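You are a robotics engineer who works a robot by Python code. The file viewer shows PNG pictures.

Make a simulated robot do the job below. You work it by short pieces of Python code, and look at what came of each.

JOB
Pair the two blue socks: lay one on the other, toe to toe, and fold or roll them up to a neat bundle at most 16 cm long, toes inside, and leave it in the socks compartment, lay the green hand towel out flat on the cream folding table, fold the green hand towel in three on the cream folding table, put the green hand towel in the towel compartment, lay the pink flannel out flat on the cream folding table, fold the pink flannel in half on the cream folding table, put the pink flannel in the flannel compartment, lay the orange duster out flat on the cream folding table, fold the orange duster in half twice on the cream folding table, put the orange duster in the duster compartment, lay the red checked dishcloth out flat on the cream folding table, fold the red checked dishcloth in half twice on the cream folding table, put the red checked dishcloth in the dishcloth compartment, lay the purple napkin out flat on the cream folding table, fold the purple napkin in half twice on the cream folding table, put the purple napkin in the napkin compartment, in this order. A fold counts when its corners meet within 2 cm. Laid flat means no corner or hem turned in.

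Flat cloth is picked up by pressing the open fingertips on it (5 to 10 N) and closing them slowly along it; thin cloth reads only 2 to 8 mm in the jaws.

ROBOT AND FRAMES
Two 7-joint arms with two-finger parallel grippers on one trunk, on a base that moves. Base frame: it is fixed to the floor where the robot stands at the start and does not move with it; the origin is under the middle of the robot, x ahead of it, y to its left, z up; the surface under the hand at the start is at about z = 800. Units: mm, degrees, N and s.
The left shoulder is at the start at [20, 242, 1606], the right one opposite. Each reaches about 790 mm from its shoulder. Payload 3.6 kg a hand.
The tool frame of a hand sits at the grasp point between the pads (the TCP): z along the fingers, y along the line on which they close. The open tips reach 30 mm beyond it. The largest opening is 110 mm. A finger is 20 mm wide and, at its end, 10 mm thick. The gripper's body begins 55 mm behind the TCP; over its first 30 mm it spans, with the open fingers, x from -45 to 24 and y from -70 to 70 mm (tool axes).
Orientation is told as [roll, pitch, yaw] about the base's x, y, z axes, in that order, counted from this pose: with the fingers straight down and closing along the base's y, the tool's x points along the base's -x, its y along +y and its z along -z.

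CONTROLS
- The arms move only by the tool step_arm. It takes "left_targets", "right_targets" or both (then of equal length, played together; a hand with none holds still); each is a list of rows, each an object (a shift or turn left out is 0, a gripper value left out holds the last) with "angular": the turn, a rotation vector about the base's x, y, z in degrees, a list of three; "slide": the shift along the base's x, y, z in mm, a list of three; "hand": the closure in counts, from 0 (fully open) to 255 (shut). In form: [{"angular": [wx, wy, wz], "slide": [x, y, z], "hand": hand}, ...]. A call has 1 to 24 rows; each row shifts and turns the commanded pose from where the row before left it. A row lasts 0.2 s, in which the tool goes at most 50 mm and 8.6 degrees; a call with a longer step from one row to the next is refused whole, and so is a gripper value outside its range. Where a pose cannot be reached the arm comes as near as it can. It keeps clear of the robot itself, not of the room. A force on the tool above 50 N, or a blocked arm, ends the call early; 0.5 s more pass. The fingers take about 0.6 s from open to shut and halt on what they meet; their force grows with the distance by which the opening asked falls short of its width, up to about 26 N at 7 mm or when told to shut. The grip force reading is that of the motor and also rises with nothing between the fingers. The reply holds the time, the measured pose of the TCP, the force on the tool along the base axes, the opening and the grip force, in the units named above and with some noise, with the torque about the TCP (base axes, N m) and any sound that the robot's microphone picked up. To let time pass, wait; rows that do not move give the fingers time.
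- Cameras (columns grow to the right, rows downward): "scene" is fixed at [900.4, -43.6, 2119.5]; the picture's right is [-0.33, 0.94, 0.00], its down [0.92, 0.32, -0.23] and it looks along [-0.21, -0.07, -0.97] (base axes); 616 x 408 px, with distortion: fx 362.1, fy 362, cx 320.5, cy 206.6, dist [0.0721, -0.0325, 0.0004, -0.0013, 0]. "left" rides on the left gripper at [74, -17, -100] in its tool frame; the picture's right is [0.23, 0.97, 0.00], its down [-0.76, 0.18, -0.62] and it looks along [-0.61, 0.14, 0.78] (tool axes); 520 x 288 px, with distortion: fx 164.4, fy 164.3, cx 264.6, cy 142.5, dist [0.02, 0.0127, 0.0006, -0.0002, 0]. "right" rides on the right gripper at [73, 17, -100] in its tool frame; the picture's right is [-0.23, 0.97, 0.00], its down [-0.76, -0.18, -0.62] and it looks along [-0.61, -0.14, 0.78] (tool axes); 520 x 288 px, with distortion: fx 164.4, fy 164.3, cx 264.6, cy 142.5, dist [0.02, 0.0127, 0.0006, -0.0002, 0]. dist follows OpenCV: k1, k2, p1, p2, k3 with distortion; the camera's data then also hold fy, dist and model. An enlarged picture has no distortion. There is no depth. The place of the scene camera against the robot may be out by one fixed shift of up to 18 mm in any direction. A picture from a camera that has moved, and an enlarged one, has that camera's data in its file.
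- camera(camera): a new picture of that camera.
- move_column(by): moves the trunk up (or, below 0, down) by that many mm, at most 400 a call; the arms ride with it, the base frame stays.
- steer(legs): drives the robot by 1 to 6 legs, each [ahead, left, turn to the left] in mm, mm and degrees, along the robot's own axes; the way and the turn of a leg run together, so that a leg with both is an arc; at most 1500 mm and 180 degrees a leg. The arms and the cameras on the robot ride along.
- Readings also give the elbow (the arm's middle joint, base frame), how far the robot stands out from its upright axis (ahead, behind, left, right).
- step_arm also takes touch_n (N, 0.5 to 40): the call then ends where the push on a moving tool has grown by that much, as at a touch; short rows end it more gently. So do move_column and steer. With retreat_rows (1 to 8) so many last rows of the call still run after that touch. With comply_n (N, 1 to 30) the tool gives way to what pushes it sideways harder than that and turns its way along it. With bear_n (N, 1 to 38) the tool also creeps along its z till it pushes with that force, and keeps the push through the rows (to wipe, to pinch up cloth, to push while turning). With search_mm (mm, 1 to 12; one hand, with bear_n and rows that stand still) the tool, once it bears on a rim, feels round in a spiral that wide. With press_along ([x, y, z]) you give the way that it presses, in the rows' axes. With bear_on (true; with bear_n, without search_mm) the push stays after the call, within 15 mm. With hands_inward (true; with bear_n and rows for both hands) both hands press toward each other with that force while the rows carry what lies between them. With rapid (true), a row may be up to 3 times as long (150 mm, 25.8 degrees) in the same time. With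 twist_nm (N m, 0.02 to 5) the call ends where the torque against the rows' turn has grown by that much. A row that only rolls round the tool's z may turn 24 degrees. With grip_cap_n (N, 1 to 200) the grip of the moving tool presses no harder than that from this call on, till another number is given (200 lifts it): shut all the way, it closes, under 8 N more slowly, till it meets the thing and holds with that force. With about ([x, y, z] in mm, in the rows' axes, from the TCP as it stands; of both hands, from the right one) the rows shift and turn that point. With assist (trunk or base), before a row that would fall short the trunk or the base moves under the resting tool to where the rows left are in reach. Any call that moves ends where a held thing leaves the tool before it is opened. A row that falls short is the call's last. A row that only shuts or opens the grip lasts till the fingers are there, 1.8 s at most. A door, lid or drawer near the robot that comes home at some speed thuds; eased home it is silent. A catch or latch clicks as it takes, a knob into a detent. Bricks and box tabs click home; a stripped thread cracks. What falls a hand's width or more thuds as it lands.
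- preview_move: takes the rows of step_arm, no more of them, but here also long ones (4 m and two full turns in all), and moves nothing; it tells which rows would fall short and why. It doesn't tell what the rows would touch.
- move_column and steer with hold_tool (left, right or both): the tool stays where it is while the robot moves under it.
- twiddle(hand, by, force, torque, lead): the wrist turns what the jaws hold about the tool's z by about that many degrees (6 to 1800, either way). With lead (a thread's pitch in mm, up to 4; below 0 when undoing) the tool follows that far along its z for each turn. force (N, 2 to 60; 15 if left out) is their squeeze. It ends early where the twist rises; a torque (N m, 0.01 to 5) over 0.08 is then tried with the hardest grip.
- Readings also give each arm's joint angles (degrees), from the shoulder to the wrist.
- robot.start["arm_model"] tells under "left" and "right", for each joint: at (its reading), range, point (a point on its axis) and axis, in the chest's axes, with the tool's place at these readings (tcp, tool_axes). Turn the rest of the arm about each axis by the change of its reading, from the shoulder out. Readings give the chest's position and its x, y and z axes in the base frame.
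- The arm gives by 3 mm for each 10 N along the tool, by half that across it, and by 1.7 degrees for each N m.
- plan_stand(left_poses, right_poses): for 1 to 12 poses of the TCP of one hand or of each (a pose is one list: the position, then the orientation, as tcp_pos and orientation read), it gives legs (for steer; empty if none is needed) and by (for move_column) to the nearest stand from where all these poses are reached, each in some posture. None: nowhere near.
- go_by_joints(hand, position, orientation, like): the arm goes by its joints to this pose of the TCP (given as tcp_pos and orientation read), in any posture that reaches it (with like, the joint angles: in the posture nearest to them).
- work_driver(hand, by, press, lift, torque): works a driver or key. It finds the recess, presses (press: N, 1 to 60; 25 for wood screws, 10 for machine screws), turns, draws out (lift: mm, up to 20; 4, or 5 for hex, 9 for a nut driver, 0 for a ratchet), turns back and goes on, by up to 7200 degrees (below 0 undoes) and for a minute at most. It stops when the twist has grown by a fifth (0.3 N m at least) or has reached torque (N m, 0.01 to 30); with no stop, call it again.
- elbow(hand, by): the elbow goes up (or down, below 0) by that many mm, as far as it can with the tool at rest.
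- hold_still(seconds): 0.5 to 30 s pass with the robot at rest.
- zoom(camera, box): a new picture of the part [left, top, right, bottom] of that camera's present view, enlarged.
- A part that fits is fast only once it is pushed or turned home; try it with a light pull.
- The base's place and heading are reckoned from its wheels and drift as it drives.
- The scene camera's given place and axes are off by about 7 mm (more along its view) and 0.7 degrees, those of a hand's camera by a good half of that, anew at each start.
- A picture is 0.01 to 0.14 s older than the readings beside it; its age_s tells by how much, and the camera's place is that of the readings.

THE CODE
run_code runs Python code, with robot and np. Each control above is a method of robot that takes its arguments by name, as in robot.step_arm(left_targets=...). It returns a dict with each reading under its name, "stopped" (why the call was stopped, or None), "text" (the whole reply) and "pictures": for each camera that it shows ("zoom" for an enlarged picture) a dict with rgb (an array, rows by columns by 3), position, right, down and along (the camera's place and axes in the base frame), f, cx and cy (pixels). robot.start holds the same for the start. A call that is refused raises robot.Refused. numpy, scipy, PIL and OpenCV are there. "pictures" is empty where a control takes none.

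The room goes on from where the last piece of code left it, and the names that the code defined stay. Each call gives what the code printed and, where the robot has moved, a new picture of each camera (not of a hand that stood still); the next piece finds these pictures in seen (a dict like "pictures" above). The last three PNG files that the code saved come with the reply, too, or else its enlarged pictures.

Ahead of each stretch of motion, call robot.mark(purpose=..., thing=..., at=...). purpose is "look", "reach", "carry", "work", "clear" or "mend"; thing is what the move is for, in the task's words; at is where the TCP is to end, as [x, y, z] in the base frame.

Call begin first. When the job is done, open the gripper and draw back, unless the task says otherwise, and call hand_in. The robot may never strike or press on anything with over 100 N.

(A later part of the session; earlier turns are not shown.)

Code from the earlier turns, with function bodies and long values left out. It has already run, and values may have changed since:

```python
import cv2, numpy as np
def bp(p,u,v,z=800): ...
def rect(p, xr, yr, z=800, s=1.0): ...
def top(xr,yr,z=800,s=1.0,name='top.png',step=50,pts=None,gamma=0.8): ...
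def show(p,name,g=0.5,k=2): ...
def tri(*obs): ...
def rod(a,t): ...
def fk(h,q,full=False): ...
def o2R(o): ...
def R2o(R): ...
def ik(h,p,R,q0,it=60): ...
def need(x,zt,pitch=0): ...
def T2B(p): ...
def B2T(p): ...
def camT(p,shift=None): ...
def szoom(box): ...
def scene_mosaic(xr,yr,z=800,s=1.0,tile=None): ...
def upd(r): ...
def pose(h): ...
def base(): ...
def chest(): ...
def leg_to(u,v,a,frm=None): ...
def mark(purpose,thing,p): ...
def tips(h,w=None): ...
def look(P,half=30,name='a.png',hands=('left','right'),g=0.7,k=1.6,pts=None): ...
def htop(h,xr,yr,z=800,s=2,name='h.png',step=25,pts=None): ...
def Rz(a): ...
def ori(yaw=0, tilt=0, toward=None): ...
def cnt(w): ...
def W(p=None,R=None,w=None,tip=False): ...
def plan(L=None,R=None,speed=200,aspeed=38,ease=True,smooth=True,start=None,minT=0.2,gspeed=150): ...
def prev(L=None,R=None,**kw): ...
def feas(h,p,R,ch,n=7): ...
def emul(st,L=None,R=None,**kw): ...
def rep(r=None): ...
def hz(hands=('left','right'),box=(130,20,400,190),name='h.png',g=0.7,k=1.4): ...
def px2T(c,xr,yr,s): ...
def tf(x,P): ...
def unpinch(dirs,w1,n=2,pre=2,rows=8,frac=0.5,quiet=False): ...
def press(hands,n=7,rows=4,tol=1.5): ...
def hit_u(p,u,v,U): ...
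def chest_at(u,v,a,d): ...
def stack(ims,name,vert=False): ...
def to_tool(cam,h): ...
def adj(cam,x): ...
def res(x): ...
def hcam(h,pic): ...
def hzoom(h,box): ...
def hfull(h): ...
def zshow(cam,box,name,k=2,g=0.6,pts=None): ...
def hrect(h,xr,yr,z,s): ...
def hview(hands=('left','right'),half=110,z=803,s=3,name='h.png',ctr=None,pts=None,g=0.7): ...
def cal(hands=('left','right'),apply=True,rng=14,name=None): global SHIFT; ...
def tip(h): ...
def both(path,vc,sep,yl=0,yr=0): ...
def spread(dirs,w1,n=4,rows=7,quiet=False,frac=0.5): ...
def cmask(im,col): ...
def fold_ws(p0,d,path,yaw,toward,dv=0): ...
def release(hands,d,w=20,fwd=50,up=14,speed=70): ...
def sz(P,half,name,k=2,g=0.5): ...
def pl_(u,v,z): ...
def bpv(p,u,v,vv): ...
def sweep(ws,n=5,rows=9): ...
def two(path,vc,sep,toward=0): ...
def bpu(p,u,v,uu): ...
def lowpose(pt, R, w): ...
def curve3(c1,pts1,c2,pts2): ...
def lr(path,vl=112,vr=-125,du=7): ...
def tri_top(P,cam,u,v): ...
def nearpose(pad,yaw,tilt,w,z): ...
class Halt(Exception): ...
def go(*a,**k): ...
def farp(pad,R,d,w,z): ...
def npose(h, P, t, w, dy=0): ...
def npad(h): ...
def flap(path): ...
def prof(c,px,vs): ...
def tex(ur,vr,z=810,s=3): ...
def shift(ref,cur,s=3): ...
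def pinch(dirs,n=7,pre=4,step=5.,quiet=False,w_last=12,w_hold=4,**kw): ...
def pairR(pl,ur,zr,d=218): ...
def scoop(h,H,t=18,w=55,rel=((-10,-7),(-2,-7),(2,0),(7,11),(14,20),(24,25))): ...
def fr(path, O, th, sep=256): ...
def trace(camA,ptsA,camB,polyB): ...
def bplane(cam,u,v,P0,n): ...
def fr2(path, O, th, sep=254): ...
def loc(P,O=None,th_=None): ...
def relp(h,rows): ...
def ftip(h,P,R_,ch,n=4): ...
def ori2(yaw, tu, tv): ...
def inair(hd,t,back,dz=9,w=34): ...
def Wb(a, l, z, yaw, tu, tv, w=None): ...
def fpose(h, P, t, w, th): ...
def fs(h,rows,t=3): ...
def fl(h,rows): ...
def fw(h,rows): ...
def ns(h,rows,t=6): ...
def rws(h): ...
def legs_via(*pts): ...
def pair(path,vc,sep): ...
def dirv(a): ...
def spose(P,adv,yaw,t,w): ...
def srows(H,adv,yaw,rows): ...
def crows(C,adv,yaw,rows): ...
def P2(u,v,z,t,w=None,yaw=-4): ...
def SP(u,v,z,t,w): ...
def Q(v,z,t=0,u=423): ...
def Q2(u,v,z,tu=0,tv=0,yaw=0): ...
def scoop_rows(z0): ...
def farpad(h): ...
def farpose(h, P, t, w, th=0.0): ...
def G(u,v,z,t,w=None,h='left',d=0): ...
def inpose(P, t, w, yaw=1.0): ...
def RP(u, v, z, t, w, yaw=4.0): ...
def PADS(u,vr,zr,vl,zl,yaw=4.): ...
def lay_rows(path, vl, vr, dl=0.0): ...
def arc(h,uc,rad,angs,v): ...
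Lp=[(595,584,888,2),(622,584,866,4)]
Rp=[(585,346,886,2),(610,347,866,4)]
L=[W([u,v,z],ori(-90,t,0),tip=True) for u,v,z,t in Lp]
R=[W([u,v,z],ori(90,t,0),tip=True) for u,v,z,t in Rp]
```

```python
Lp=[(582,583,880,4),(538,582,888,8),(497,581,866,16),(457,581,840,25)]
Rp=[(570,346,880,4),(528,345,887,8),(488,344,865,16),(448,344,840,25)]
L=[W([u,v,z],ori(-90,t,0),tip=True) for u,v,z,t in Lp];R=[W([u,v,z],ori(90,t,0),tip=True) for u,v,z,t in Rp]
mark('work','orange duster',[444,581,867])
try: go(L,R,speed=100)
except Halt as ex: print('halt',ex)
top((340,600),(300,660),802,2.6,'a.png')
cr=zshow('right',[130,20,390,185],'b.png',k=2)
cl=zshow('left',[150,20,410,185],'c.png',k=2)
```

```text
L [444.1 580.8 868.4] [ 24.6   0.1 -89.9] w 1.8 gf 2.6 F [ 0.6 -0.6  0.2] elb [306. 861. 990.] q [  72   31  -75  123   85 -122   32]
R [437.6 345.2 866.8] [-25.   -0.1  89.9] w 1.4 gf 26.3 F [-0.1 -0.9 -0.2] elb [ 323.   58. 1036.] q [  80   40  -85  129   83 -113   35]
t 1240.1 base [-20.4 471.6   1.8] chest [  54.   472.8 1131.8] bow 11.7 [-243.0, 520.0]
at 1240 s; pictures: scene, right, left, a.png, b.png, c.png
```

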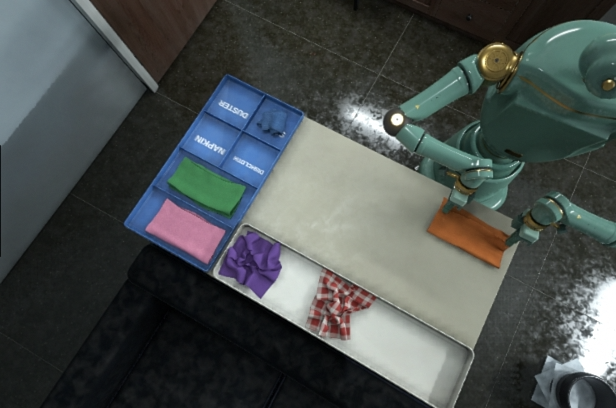

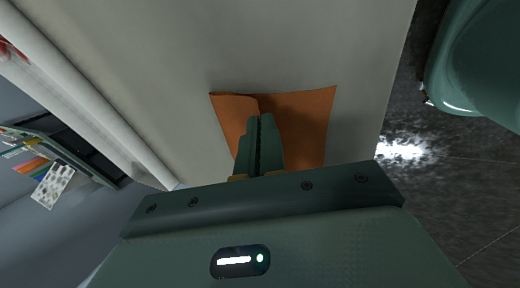

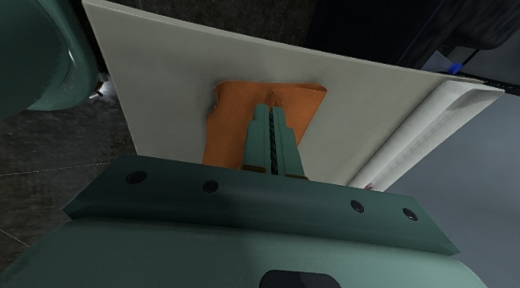

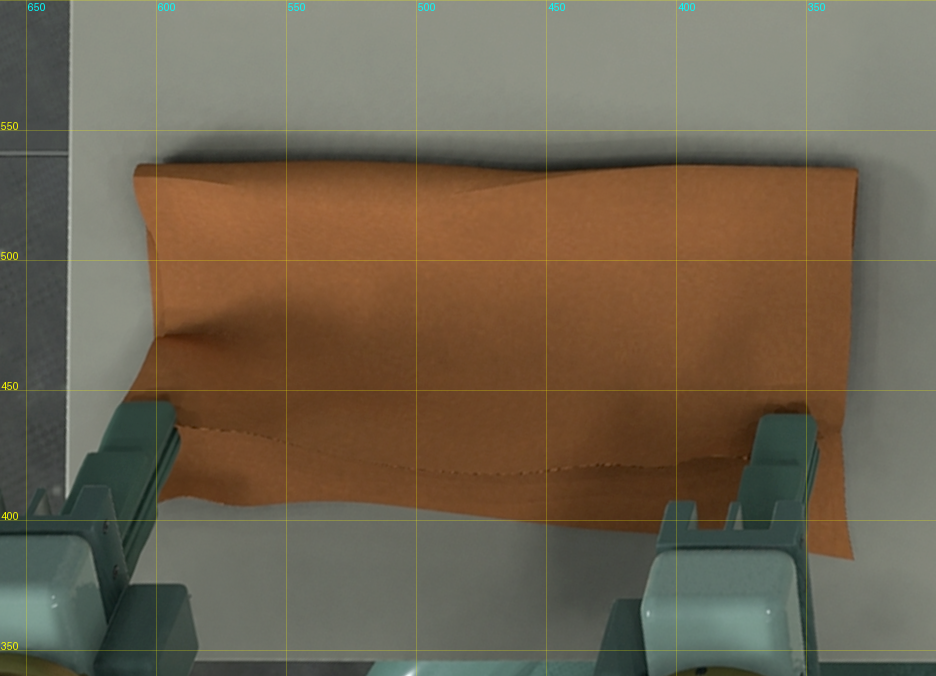

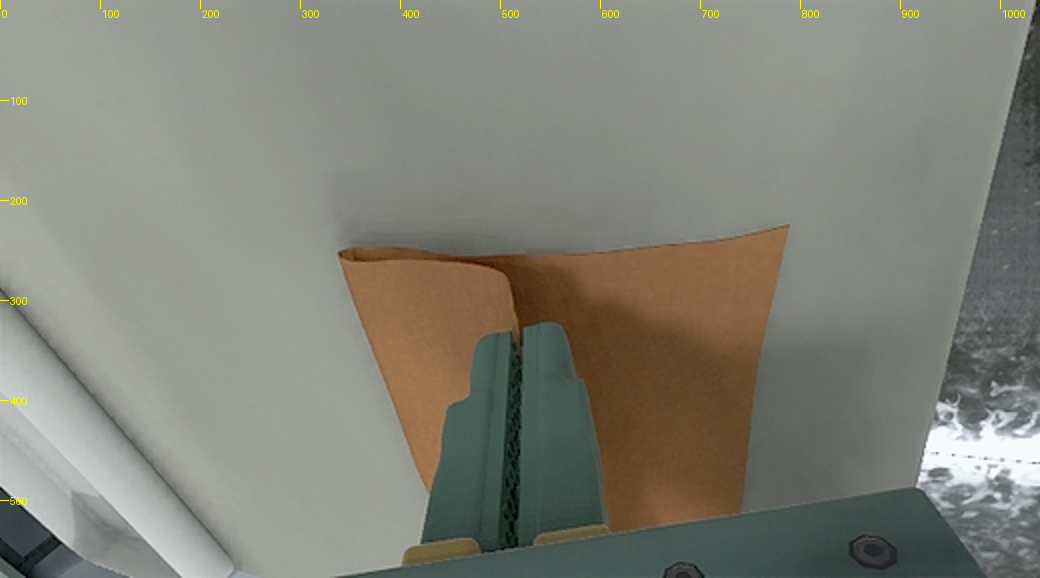

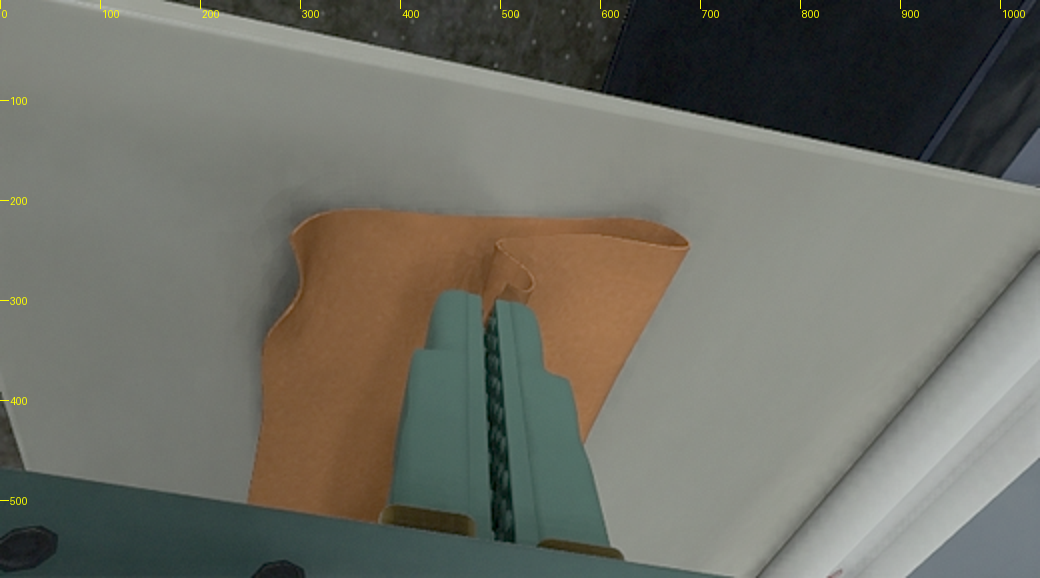

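```python
print('R corner',bp(cr,789,225,802),'hem',bp(cr,760,360,802),'crease',bp(cr,339,254,810))
print('L corner',[bp(cl,291,235,z).round(1) for z in (803,812,820)],'hem',bp(cl,265,345,803),'crease',bp(cl,689,244,811))
Lp=[(432,581,825,30),(416,581,820,33)]
Rp=[(424,344,825,30),(408,344,818,33)]
L=[W([u,v,z],ori(-90,t,0),tip=True) for u,v,z,t in Lp];R=[W([u,v,z],ori(90,t,0),tip=True) for u,v,z,t in Rp]
mark('work','orange duster',[400,581,845])
try: go(L,R,speed=70)
except Halt as ex: print('halt',ex)
top((340,600),(300,660),802,2.6,'a.png')
cr=zshow('right',[150,40,370,175],'b.png',k=2)
cl=zshow('left',[170,40,390,175],'c.png',k=2)
```

```text
R corner [392.1 328.6 802. ] hem [398.6 368.2 802. ] crease [533.9 326.5 810. ]
L corner [array([419.9, 591.2, 803. ]), array([417.9, 595. , 812. ]), array([416.1, 598.4, 820. ])] hem [414.1 559.2 803. ] crease [547.7 598.2 811. ]
L [400.  582.2 844.7] [ 33.3  -0.3 -90.3] w 1.8 gf 3.0 F [ 0.3  0.  -0.9] elb [278. 868. 959.] q [  63   34  -80  134   68 -126   39]
R [391.3 344.9 843.6] [-32.8   0.1  90. ] w 1.4 gf 25.6 F [-0.6  0.2 -0.6] elb [ 310.   57. 1005.] q [  74   41  -92  138   69 -120   47]
t 1241.6 base [-20.4 471.6   1.8] chest [  53.8  472.8 1131.6] bow 11.7 [-243.0, 520.0]
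at 1242 s; pictures: scene, right, left, a.png, b.png, c.png
```

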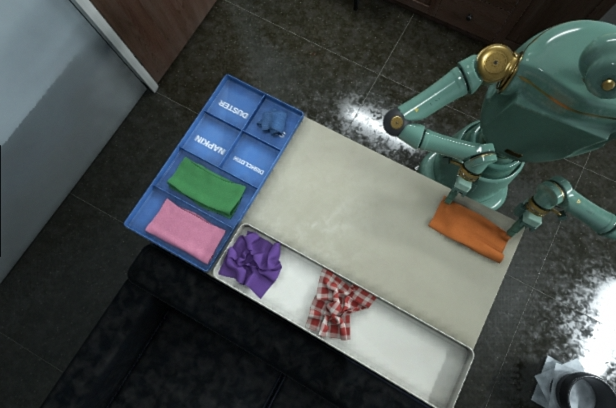

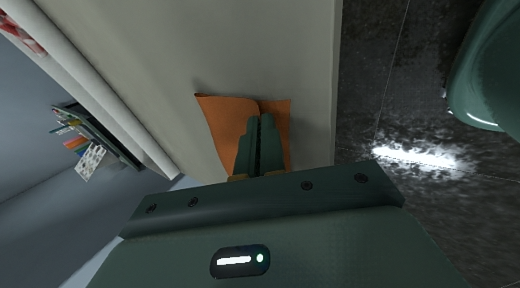

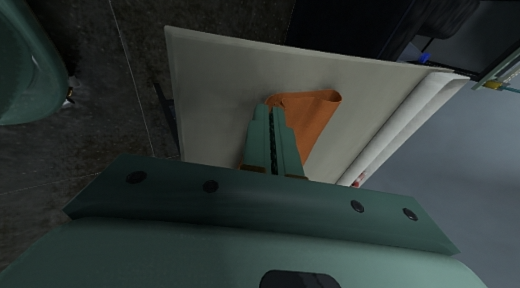

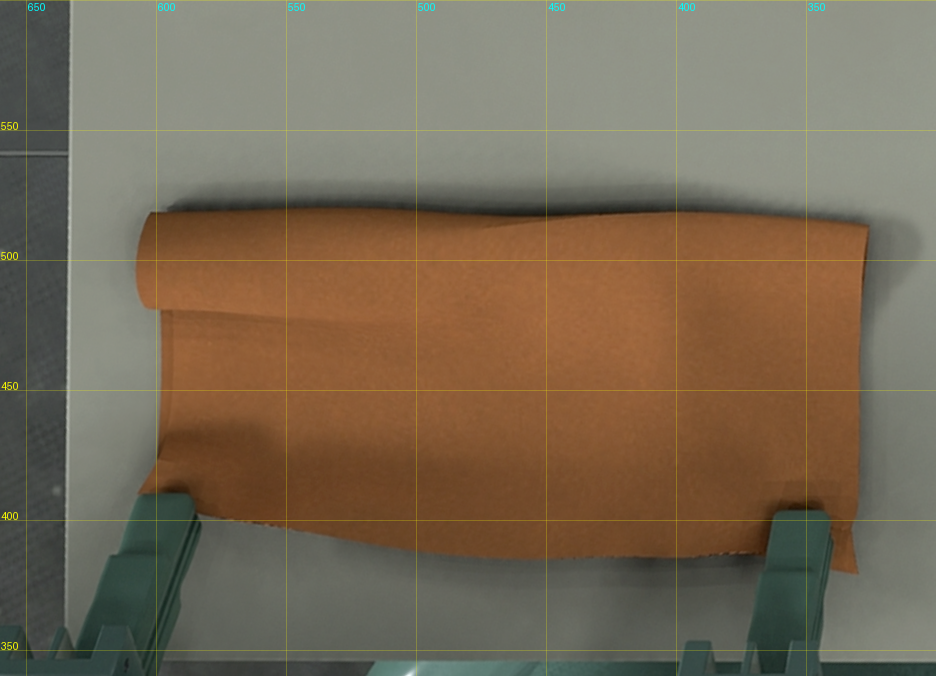

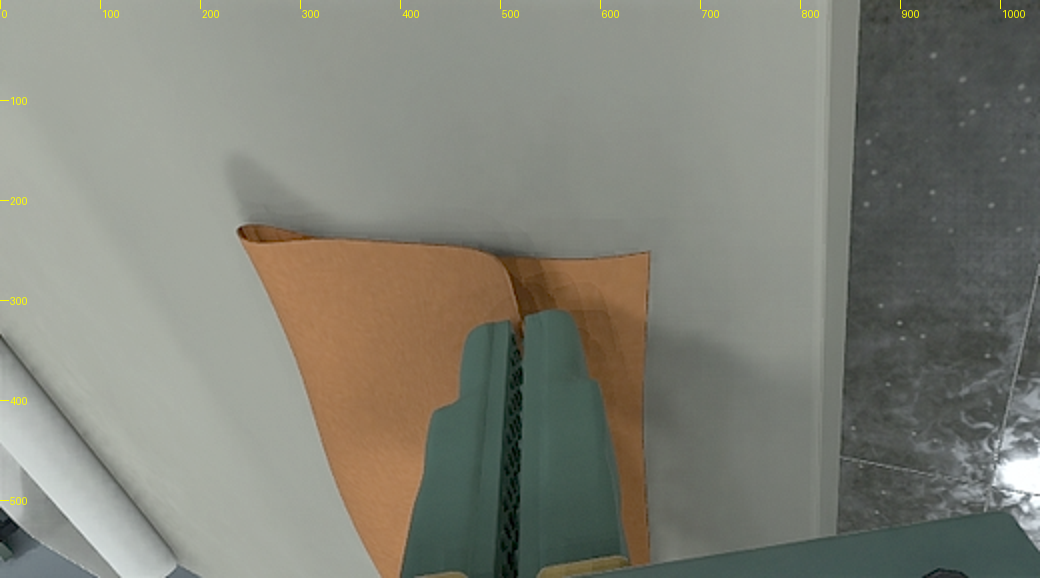

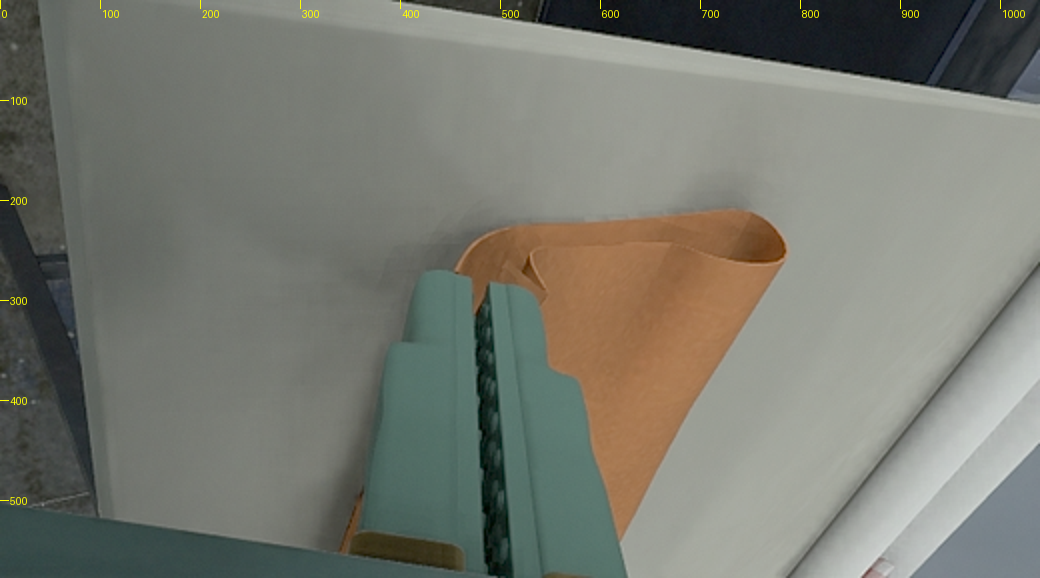

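```python
print('R corner',bp(cr,650,251,802),'crease',bp(cr,238,232,815))
print('L',[bp(cl,455,270,z).round(1) for z in (803,812,820)],'edge',bp(cl,520,226,803),bp(cl,740,210,803),'top edge',bp(cl,660,242,807),bp(cl,535,250,808),'hem',bp(cl,350,520,803))
cl2=zshow('left',[245,75,305,120],'c.png',k=3)
sz([420,590,815],16,'a.png',g=0.7);
```

```text
R corner [386.3 325.5 802. ] crease [502.2 318.6 815. ]
L [array([422.4, 587. , 803. ]), array([415. , 592.5, 812. ]), array([408.5, 597.3, 820. ])] edge [437.2 596.4 803. ] [516.5 597.8 803. ] top edge [481.9 592.1 807. ] [438.8 593.2 808. ] hem [407.8 514.6 803. ]
at 1242 s; pictures: c.png, a.png
```

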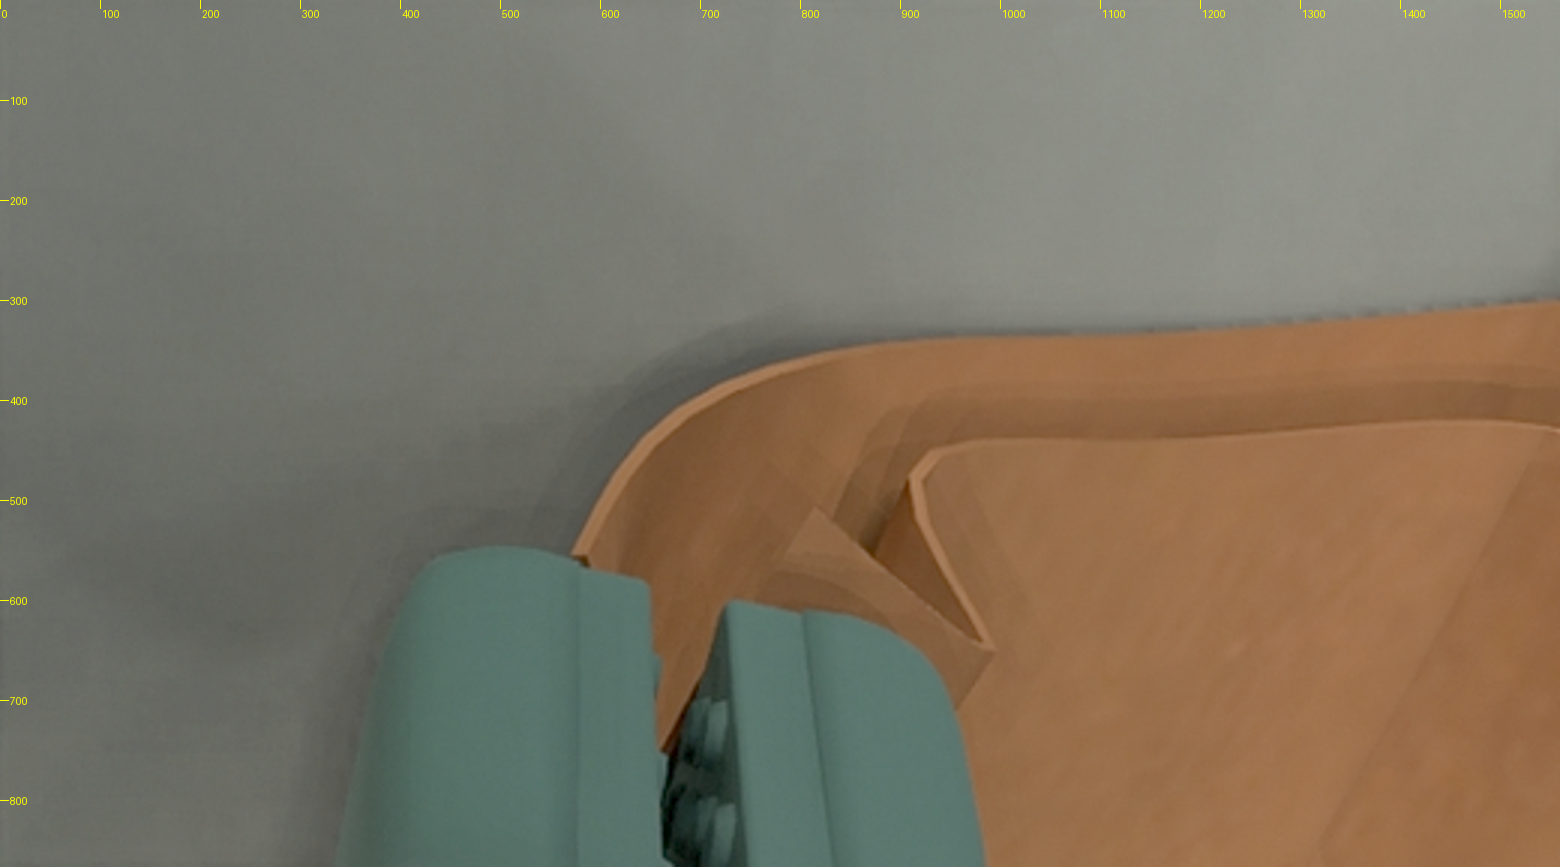

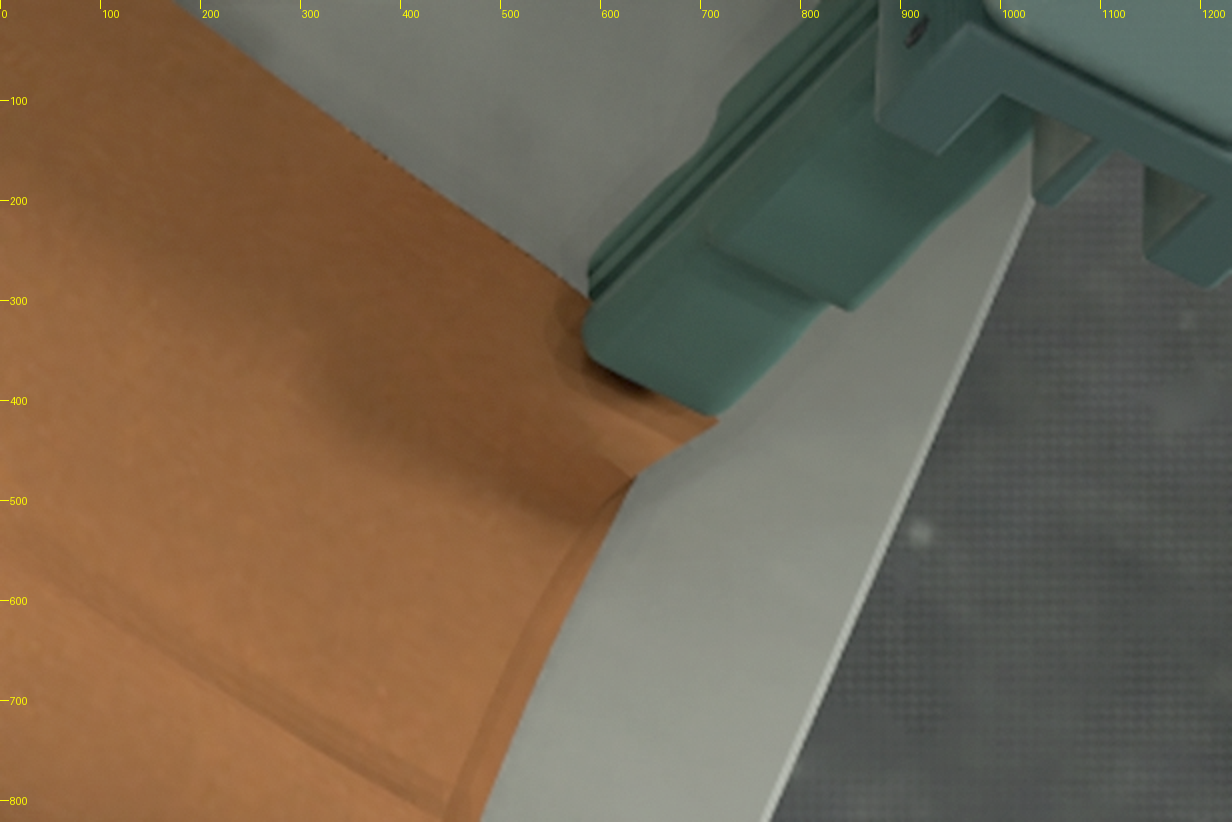

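```python
PL=tip('left');PR=tip('right');print(PL,PR)
L=[farpose('left',PL+[a,0,b],t,w) for a,b,t,w in ((0,1,28,10),(0,3,20,26),(0,8,14,40),(0,45,8,46))]
R=[farpose('right',PR+[a,0,b],t,w) for a,b,t,w in ((-3,-1,28,10),(-3,1,20,26),(-3,6,14,40),(-3,45,8,46))]
print(prev(L,R)[1][:200])
for w in L: print(w[0].round(1))
mark('clear','orange duster',[390,582,892])
try: go(L,R,speed=45)
except Halt as ex: print('halt',ex)
top((340,600),(300,660),802,2.6,'a.png')
cr=zshow('right',[130,20,390,185],'b.png',k=2)
cl=zshow('left',[150,20,410,185],'c.png',k=2)
```

```text
[416.4 582.  819.6] [407.5 344.9 818.4]
every row is in reach
[397.9 582.  844.8]
[394.  582.  846.4]
[389.8 582.  851.9]
[389.5 582.  891.1]
L [390.2 579.8 891.5] [  7.8   0.2 -90. ] w 45.8 gf 0.0 F [-1.2 -0.4 -0.7] elb [ 324.  859. 1026.] q [  79   32  -76  125  113 -128   42]
R [378.9 343.6 889.7] [-7.7  0.3 90.1] w 45.8 gf 0.1 F [-0.7 -0.1 -0.5] elb [ 332.   56. 1064.] q [  87   41  -85  132  109 -116   40]
t 1244.4 base [-20.4 471.6   1.8] chest [  53.9  472.8 1131.6] bow 11.7 [-243.0, 520.0]
at 1244 s; pictures: scene, right, left, a.png, b.png, c.png
```

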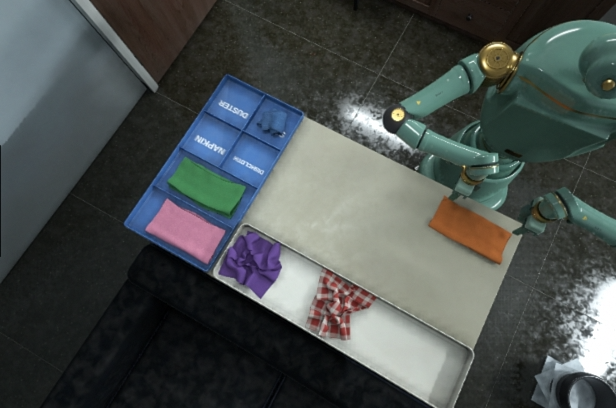

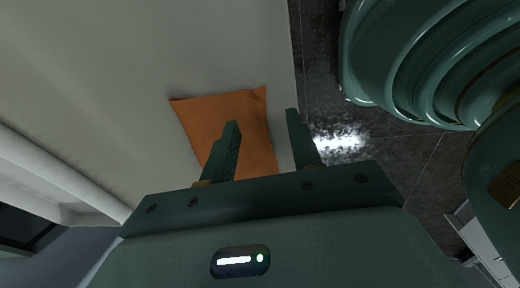

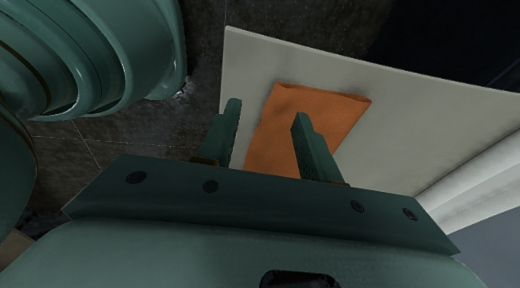

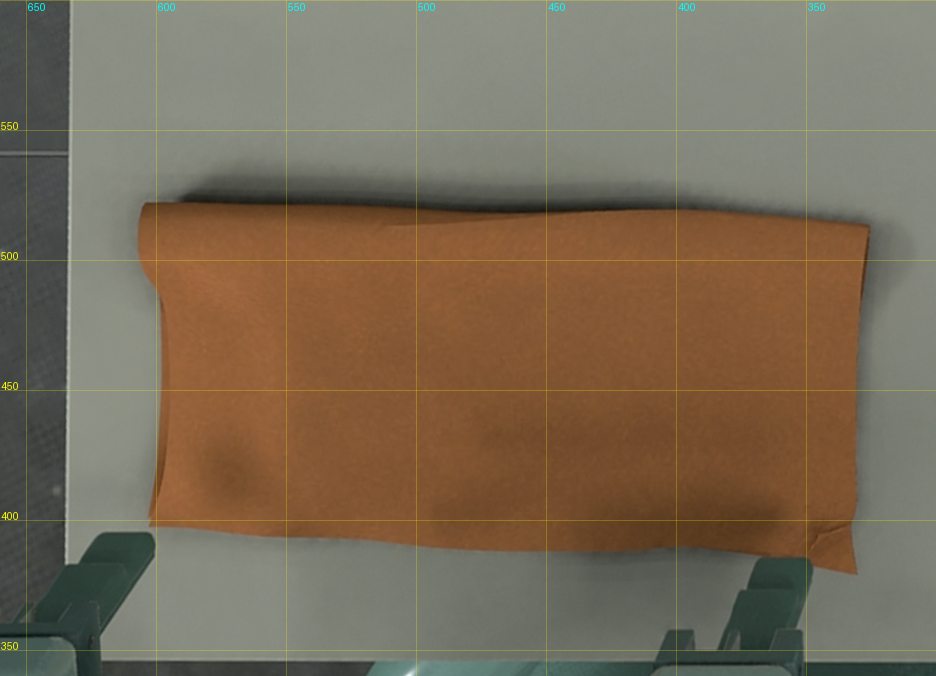

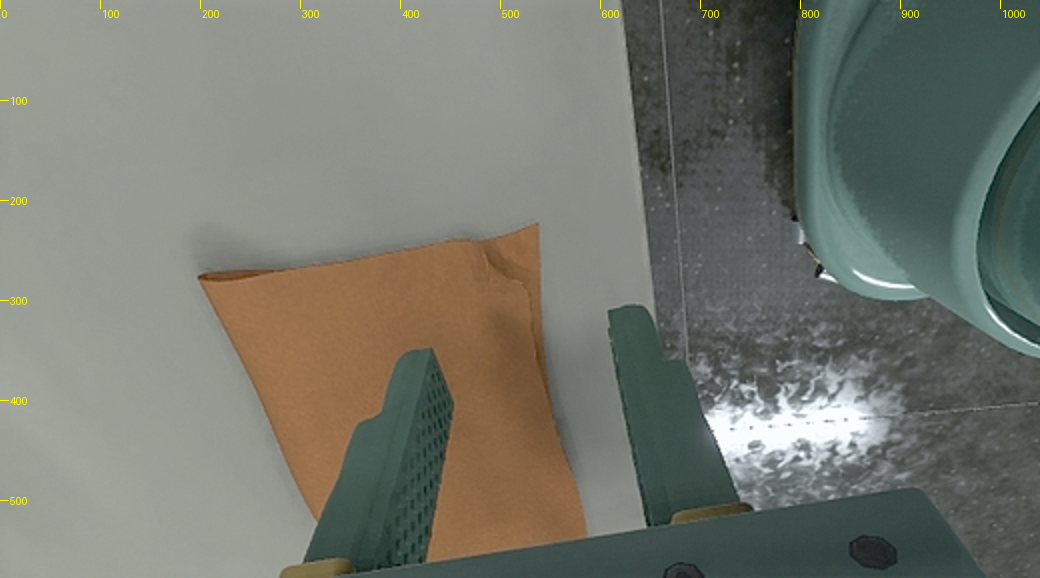

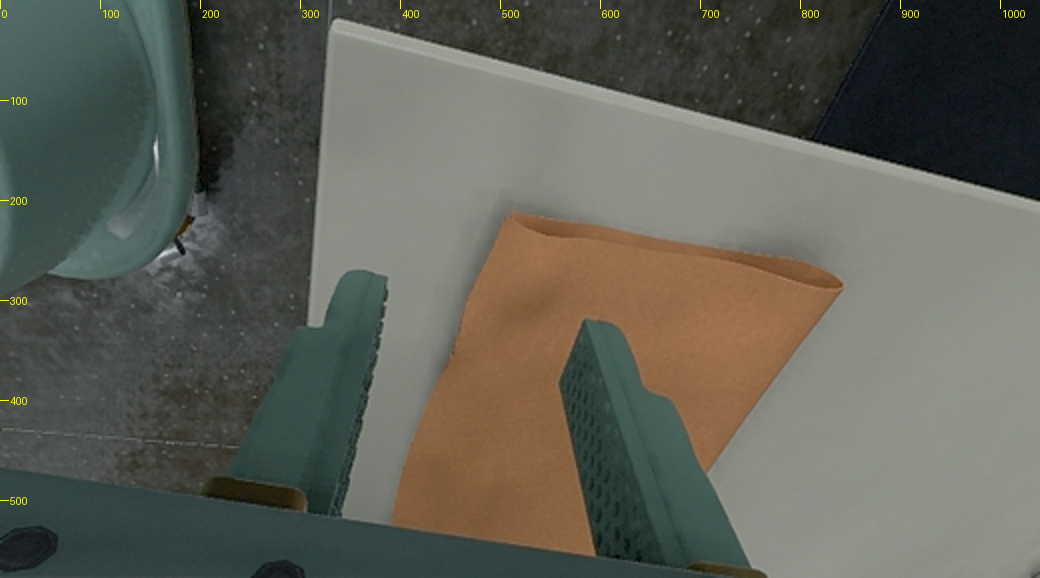

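```python
cr2=zshow('right',[230,75,290,125],'b.png',k=3)
cl2=zshow('left',[255,70,315,115],'c.png',k=3)
sz([392,338,805],11,'a.png',g=0.7);
```

```text
at 1244 s; pictures: b.png, c.png, a.png
```

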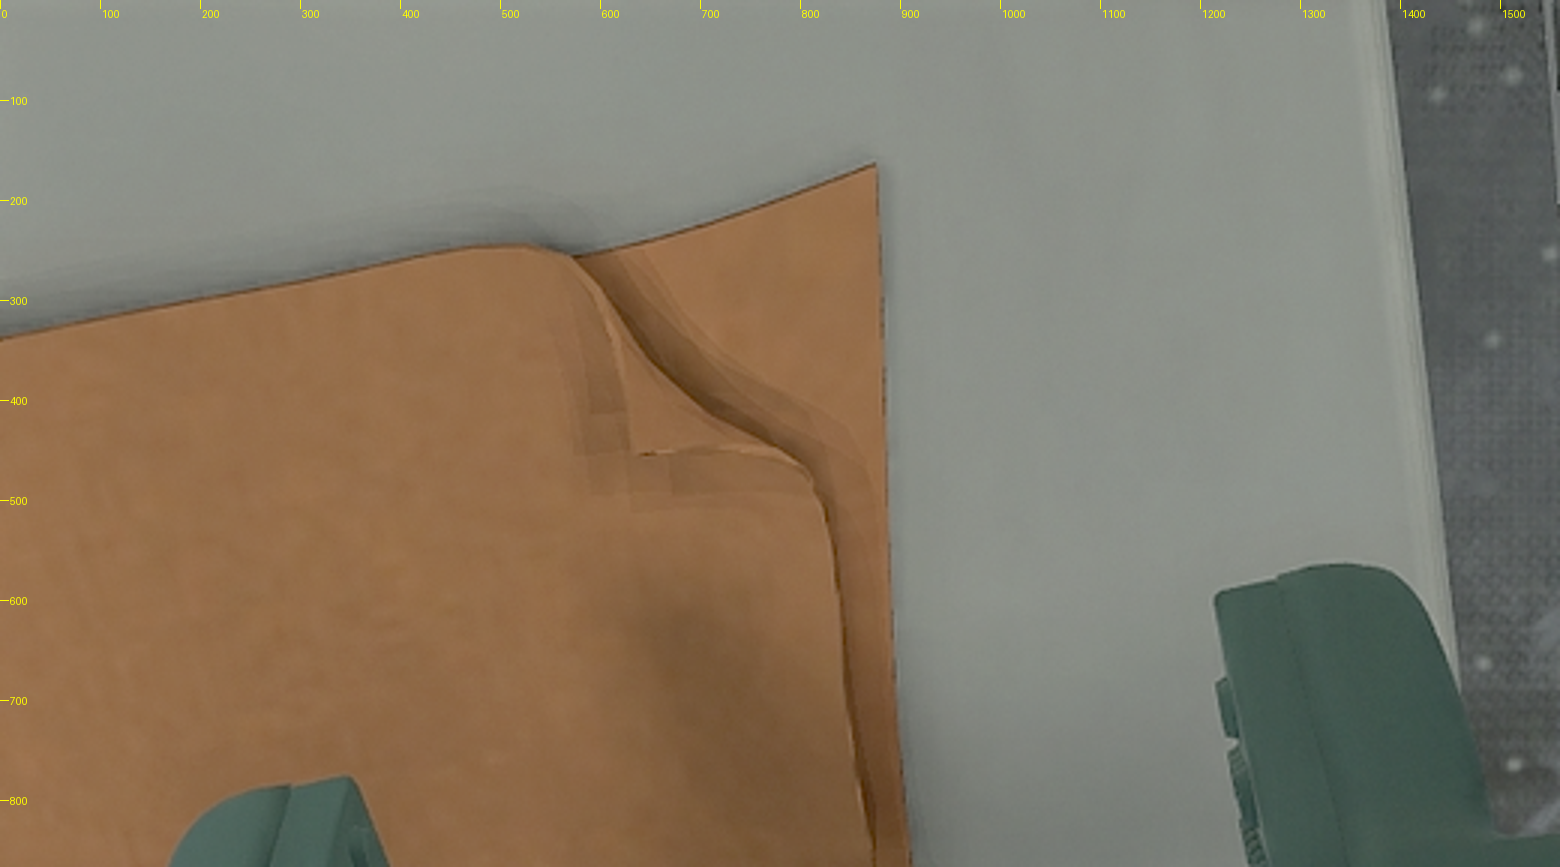

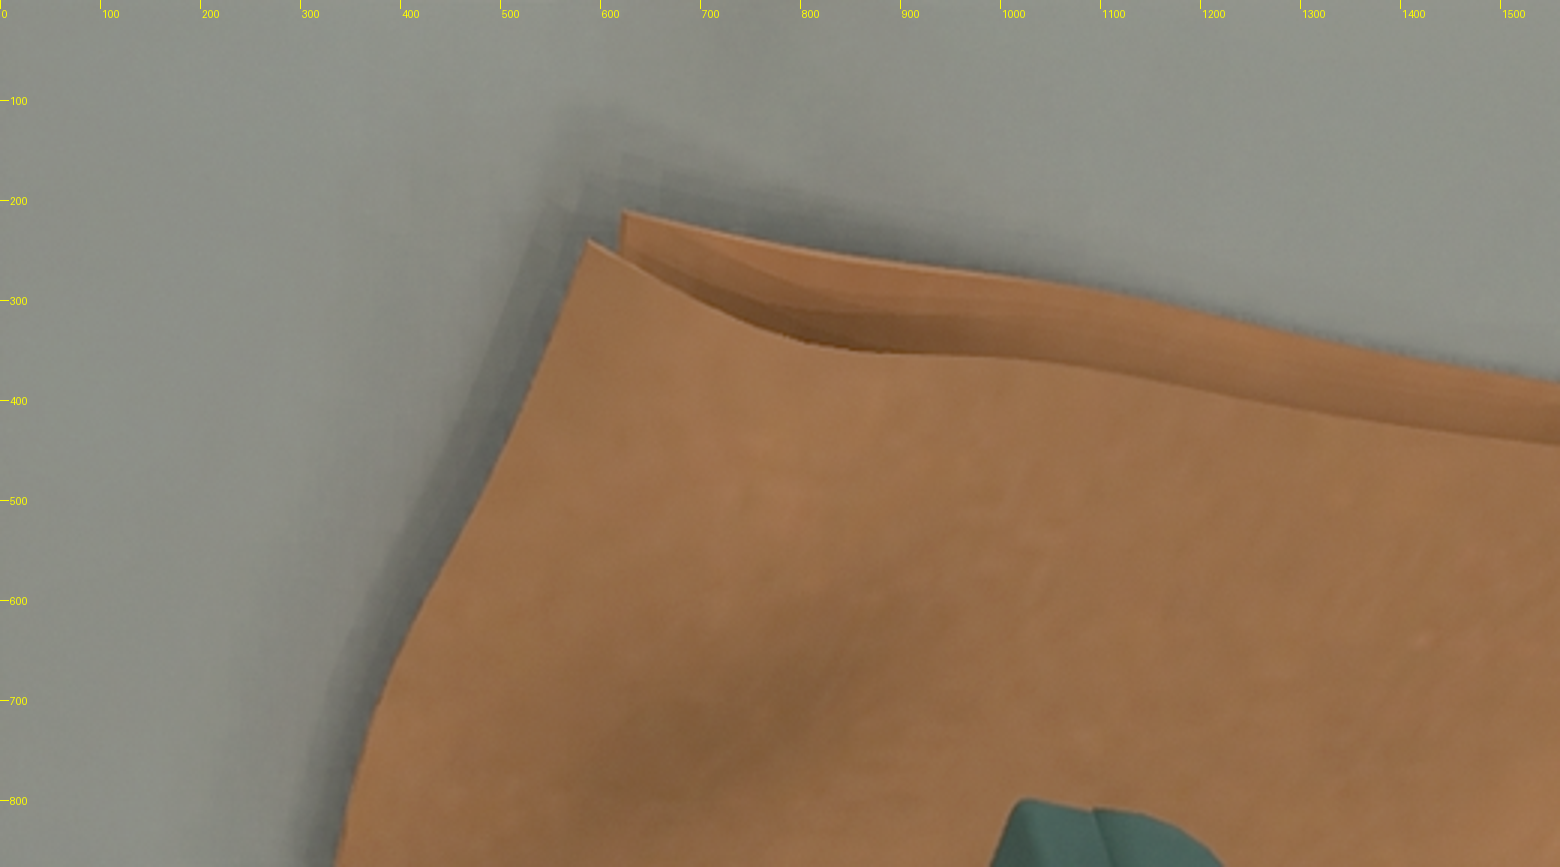

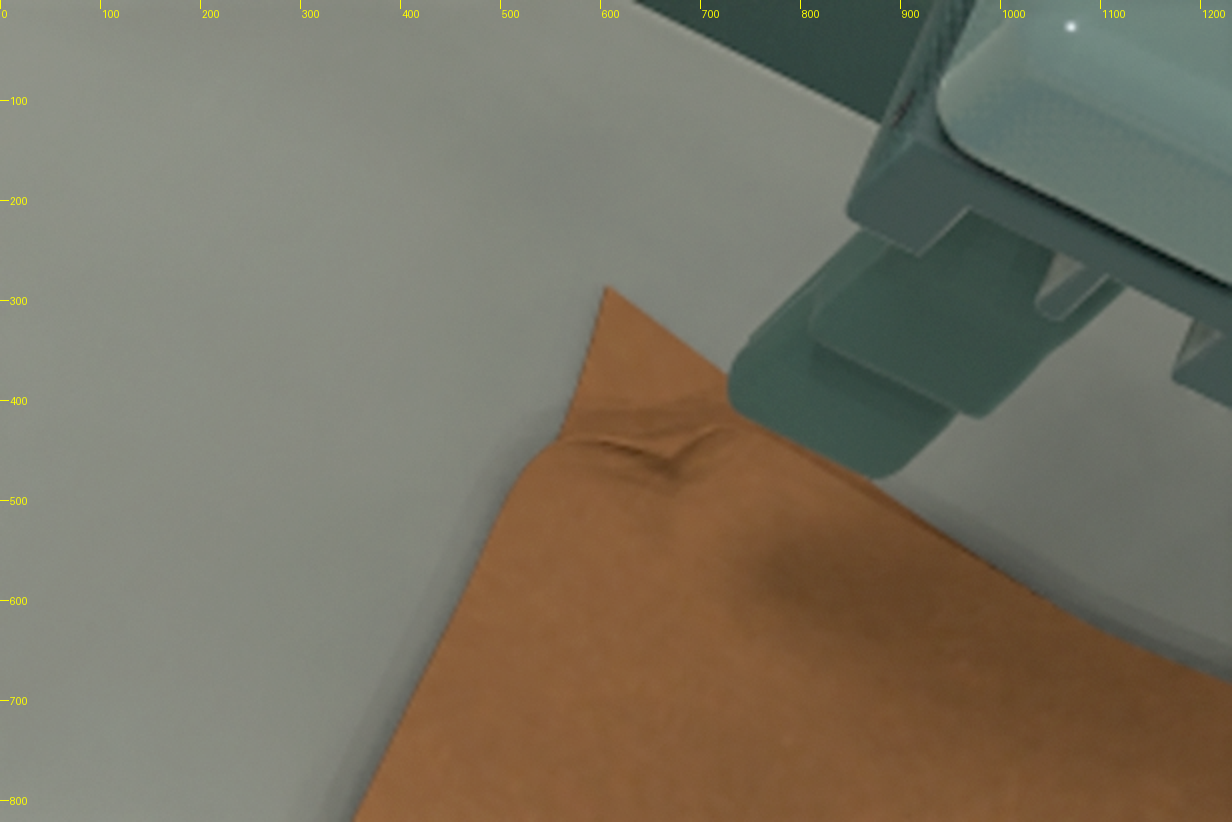

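```python
cs=sz([392,338,805],11,None,g=0.7)
print(tri((cr2,635,455),(cs,668,458)), tri((cr2,876,163),(cs,607,286)))
print([bp(cr2,635,455,z).round(1) for z in (808,814,820)])
print('hinge',bp(cr2,575,258,807),bp(cr2,815,480,807),'corner',bp(cr2,876,163,802))
print(tips('right').mean(1))
```

```text
(array([401.8, 340.1, 817.1]), array([2.7, 2.7])) (array([383.2, 326.6, 810. ]), array([2.8, 2.8]))
[array([405.4, 341.2, 808. ]), array([403.4, 338.6, 814. ]), array([401.4, 336. , 820. ])]
hinge [405.7 327.3 807. ] [393.6 345.6 807. ] corner [385.5 326.5 802. ]
[[410.6 343.5 863.7]
 [355.3 343.3 856.2]]
at 1244 s; pictures: 3555_zoom.png
```

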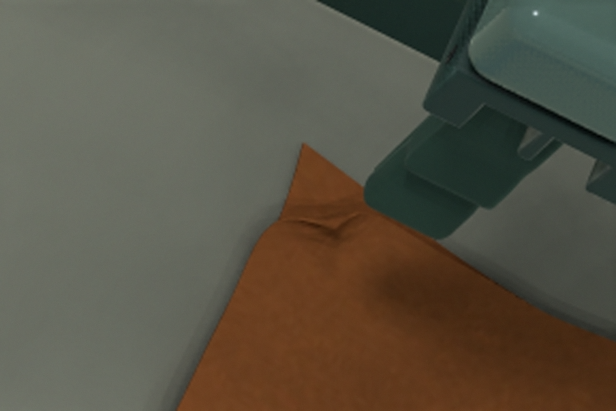

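```python
d=dirv(33.5);c=np.array([404,339.5,0])+d*17
L=[W([440,560,845],ori(-90,3,0),46,tip=True),W([452,548,816],ori(-90,0,0),46,tip=True)]
R=[W(c+[-4,0,845],ori(115,2,0),12,tip=True),W(c+[0,0,814],ori(123.5,0,0),4,tip=True)]
print(prev(L,R)[1][:200])
mark('mend','orange duster',c+[0,0,844])
go(L,R,speed=90)
cr2=zshow('right',[215,70,305,135],'b.png',k=2.5)
sz([402,342,805],14,'a.png',g=0.7);
```

```text
every row is in reach
L [451.2 549.9 844.9] [  0.2  -0.1 -90.1] w 45.8 gf 0.1 F [ 0.3 -1.1 -0.5] elb [332. 810. 994.] q [  74   22  -72  101  109 -126   25]
R [416.8 349.9 842.5] [ -0.2  -0.1 123.6] w 4.0 gf 0.0 F [ 0.1 -0.8  0.1] elb [ 325.   75. 1020.] q [  76   37  -78  116  109 -117   -7]
t 1246.4 base [-20.4 471.6   1.8] chest [  53.   472.6 1128.7] bow 11.8 [-243.0, 520.0]
at 1246 s; pictures: scene, right, left, b.png, a.png
```

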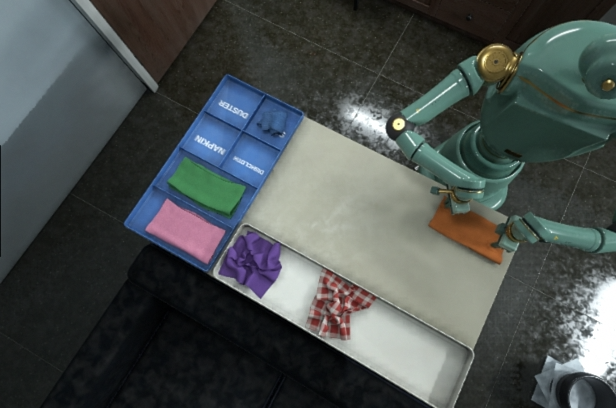

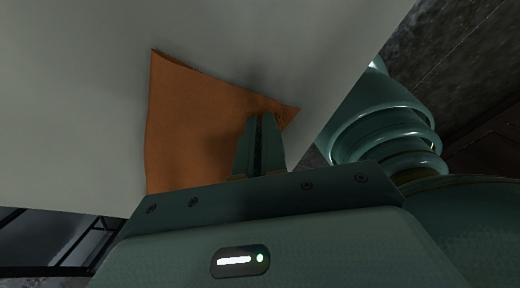

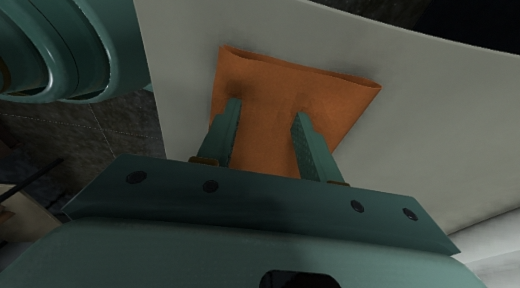

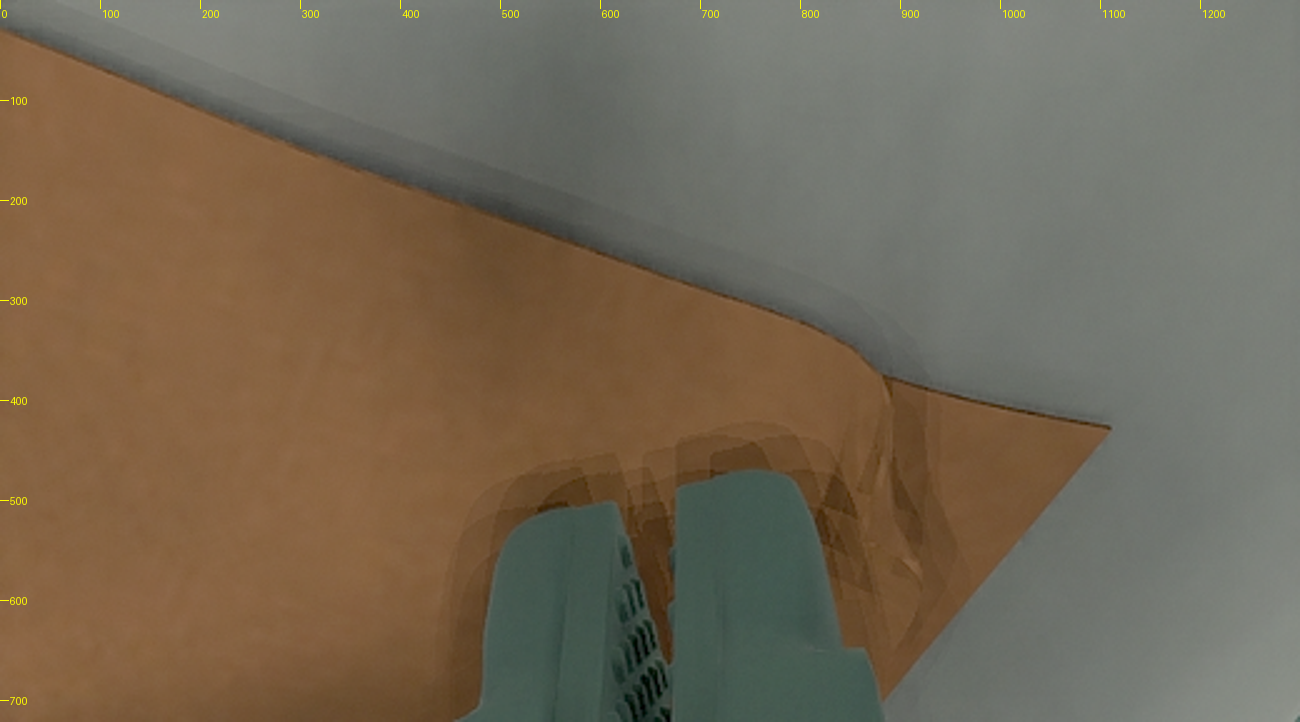

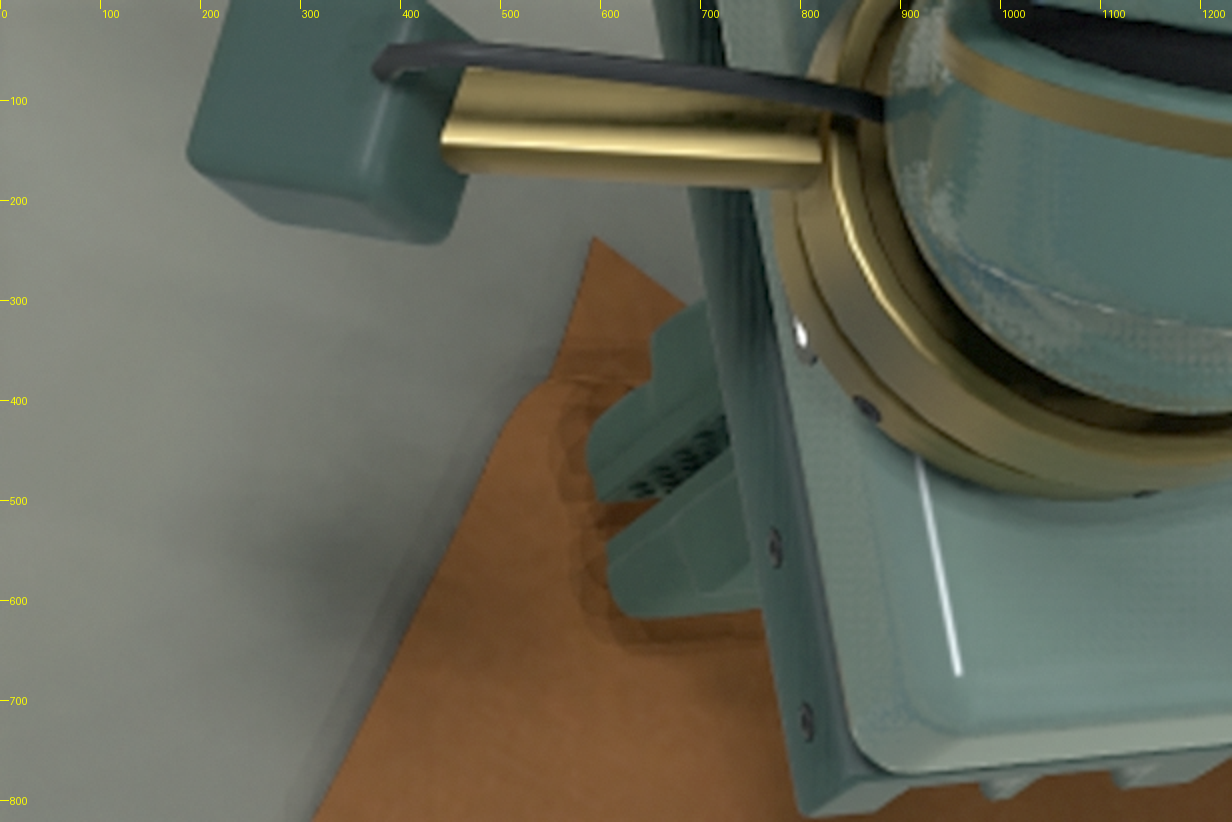

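```python
go([W([452,549,807],ori(-90,0,0),tip=True)],[W(c+[0,0,806],ori(123.5,0,0),tip=True)],speed=40,quiet=True)
r=press(['left','right'],n=3,rows=2)
print(tip('left'),tip('right'))
r=spread({'right':-d},32,n=3,rows=6,frac=0.5)
cr2=zshow('right',[215,70,325,140],'b.png',k=2.5)
sz([402,342,805],14,'a.png',g=0.7);
```

```text
[451.7 548.6 802.1] [419.2 349.5 801.3]
L [451.7 548.  832.1] [ -0.1   0.1 -89.8] w 45.9 gf 0.0 F [-0.5 -0.3  2.9] elb [329. 810. 986.] q [  72   21  -72   99  107 -125   24]
R [407.4 341.1 832.3] [ -0.1   0.  123.7] w 32.1 gf 0.0 F [0.7 1.4 2.7] elb [ 321.   65. 1011.] q [  74   39  -78  118  107 -116   -8]
t 1251.2 base [-20.4 471.6   1.8] chest [  53.   472.  1130.1] bow 11.8 [-243.0, 520.0]
at 1251 s; pictures: scene, right, left, b.png, a.png
```

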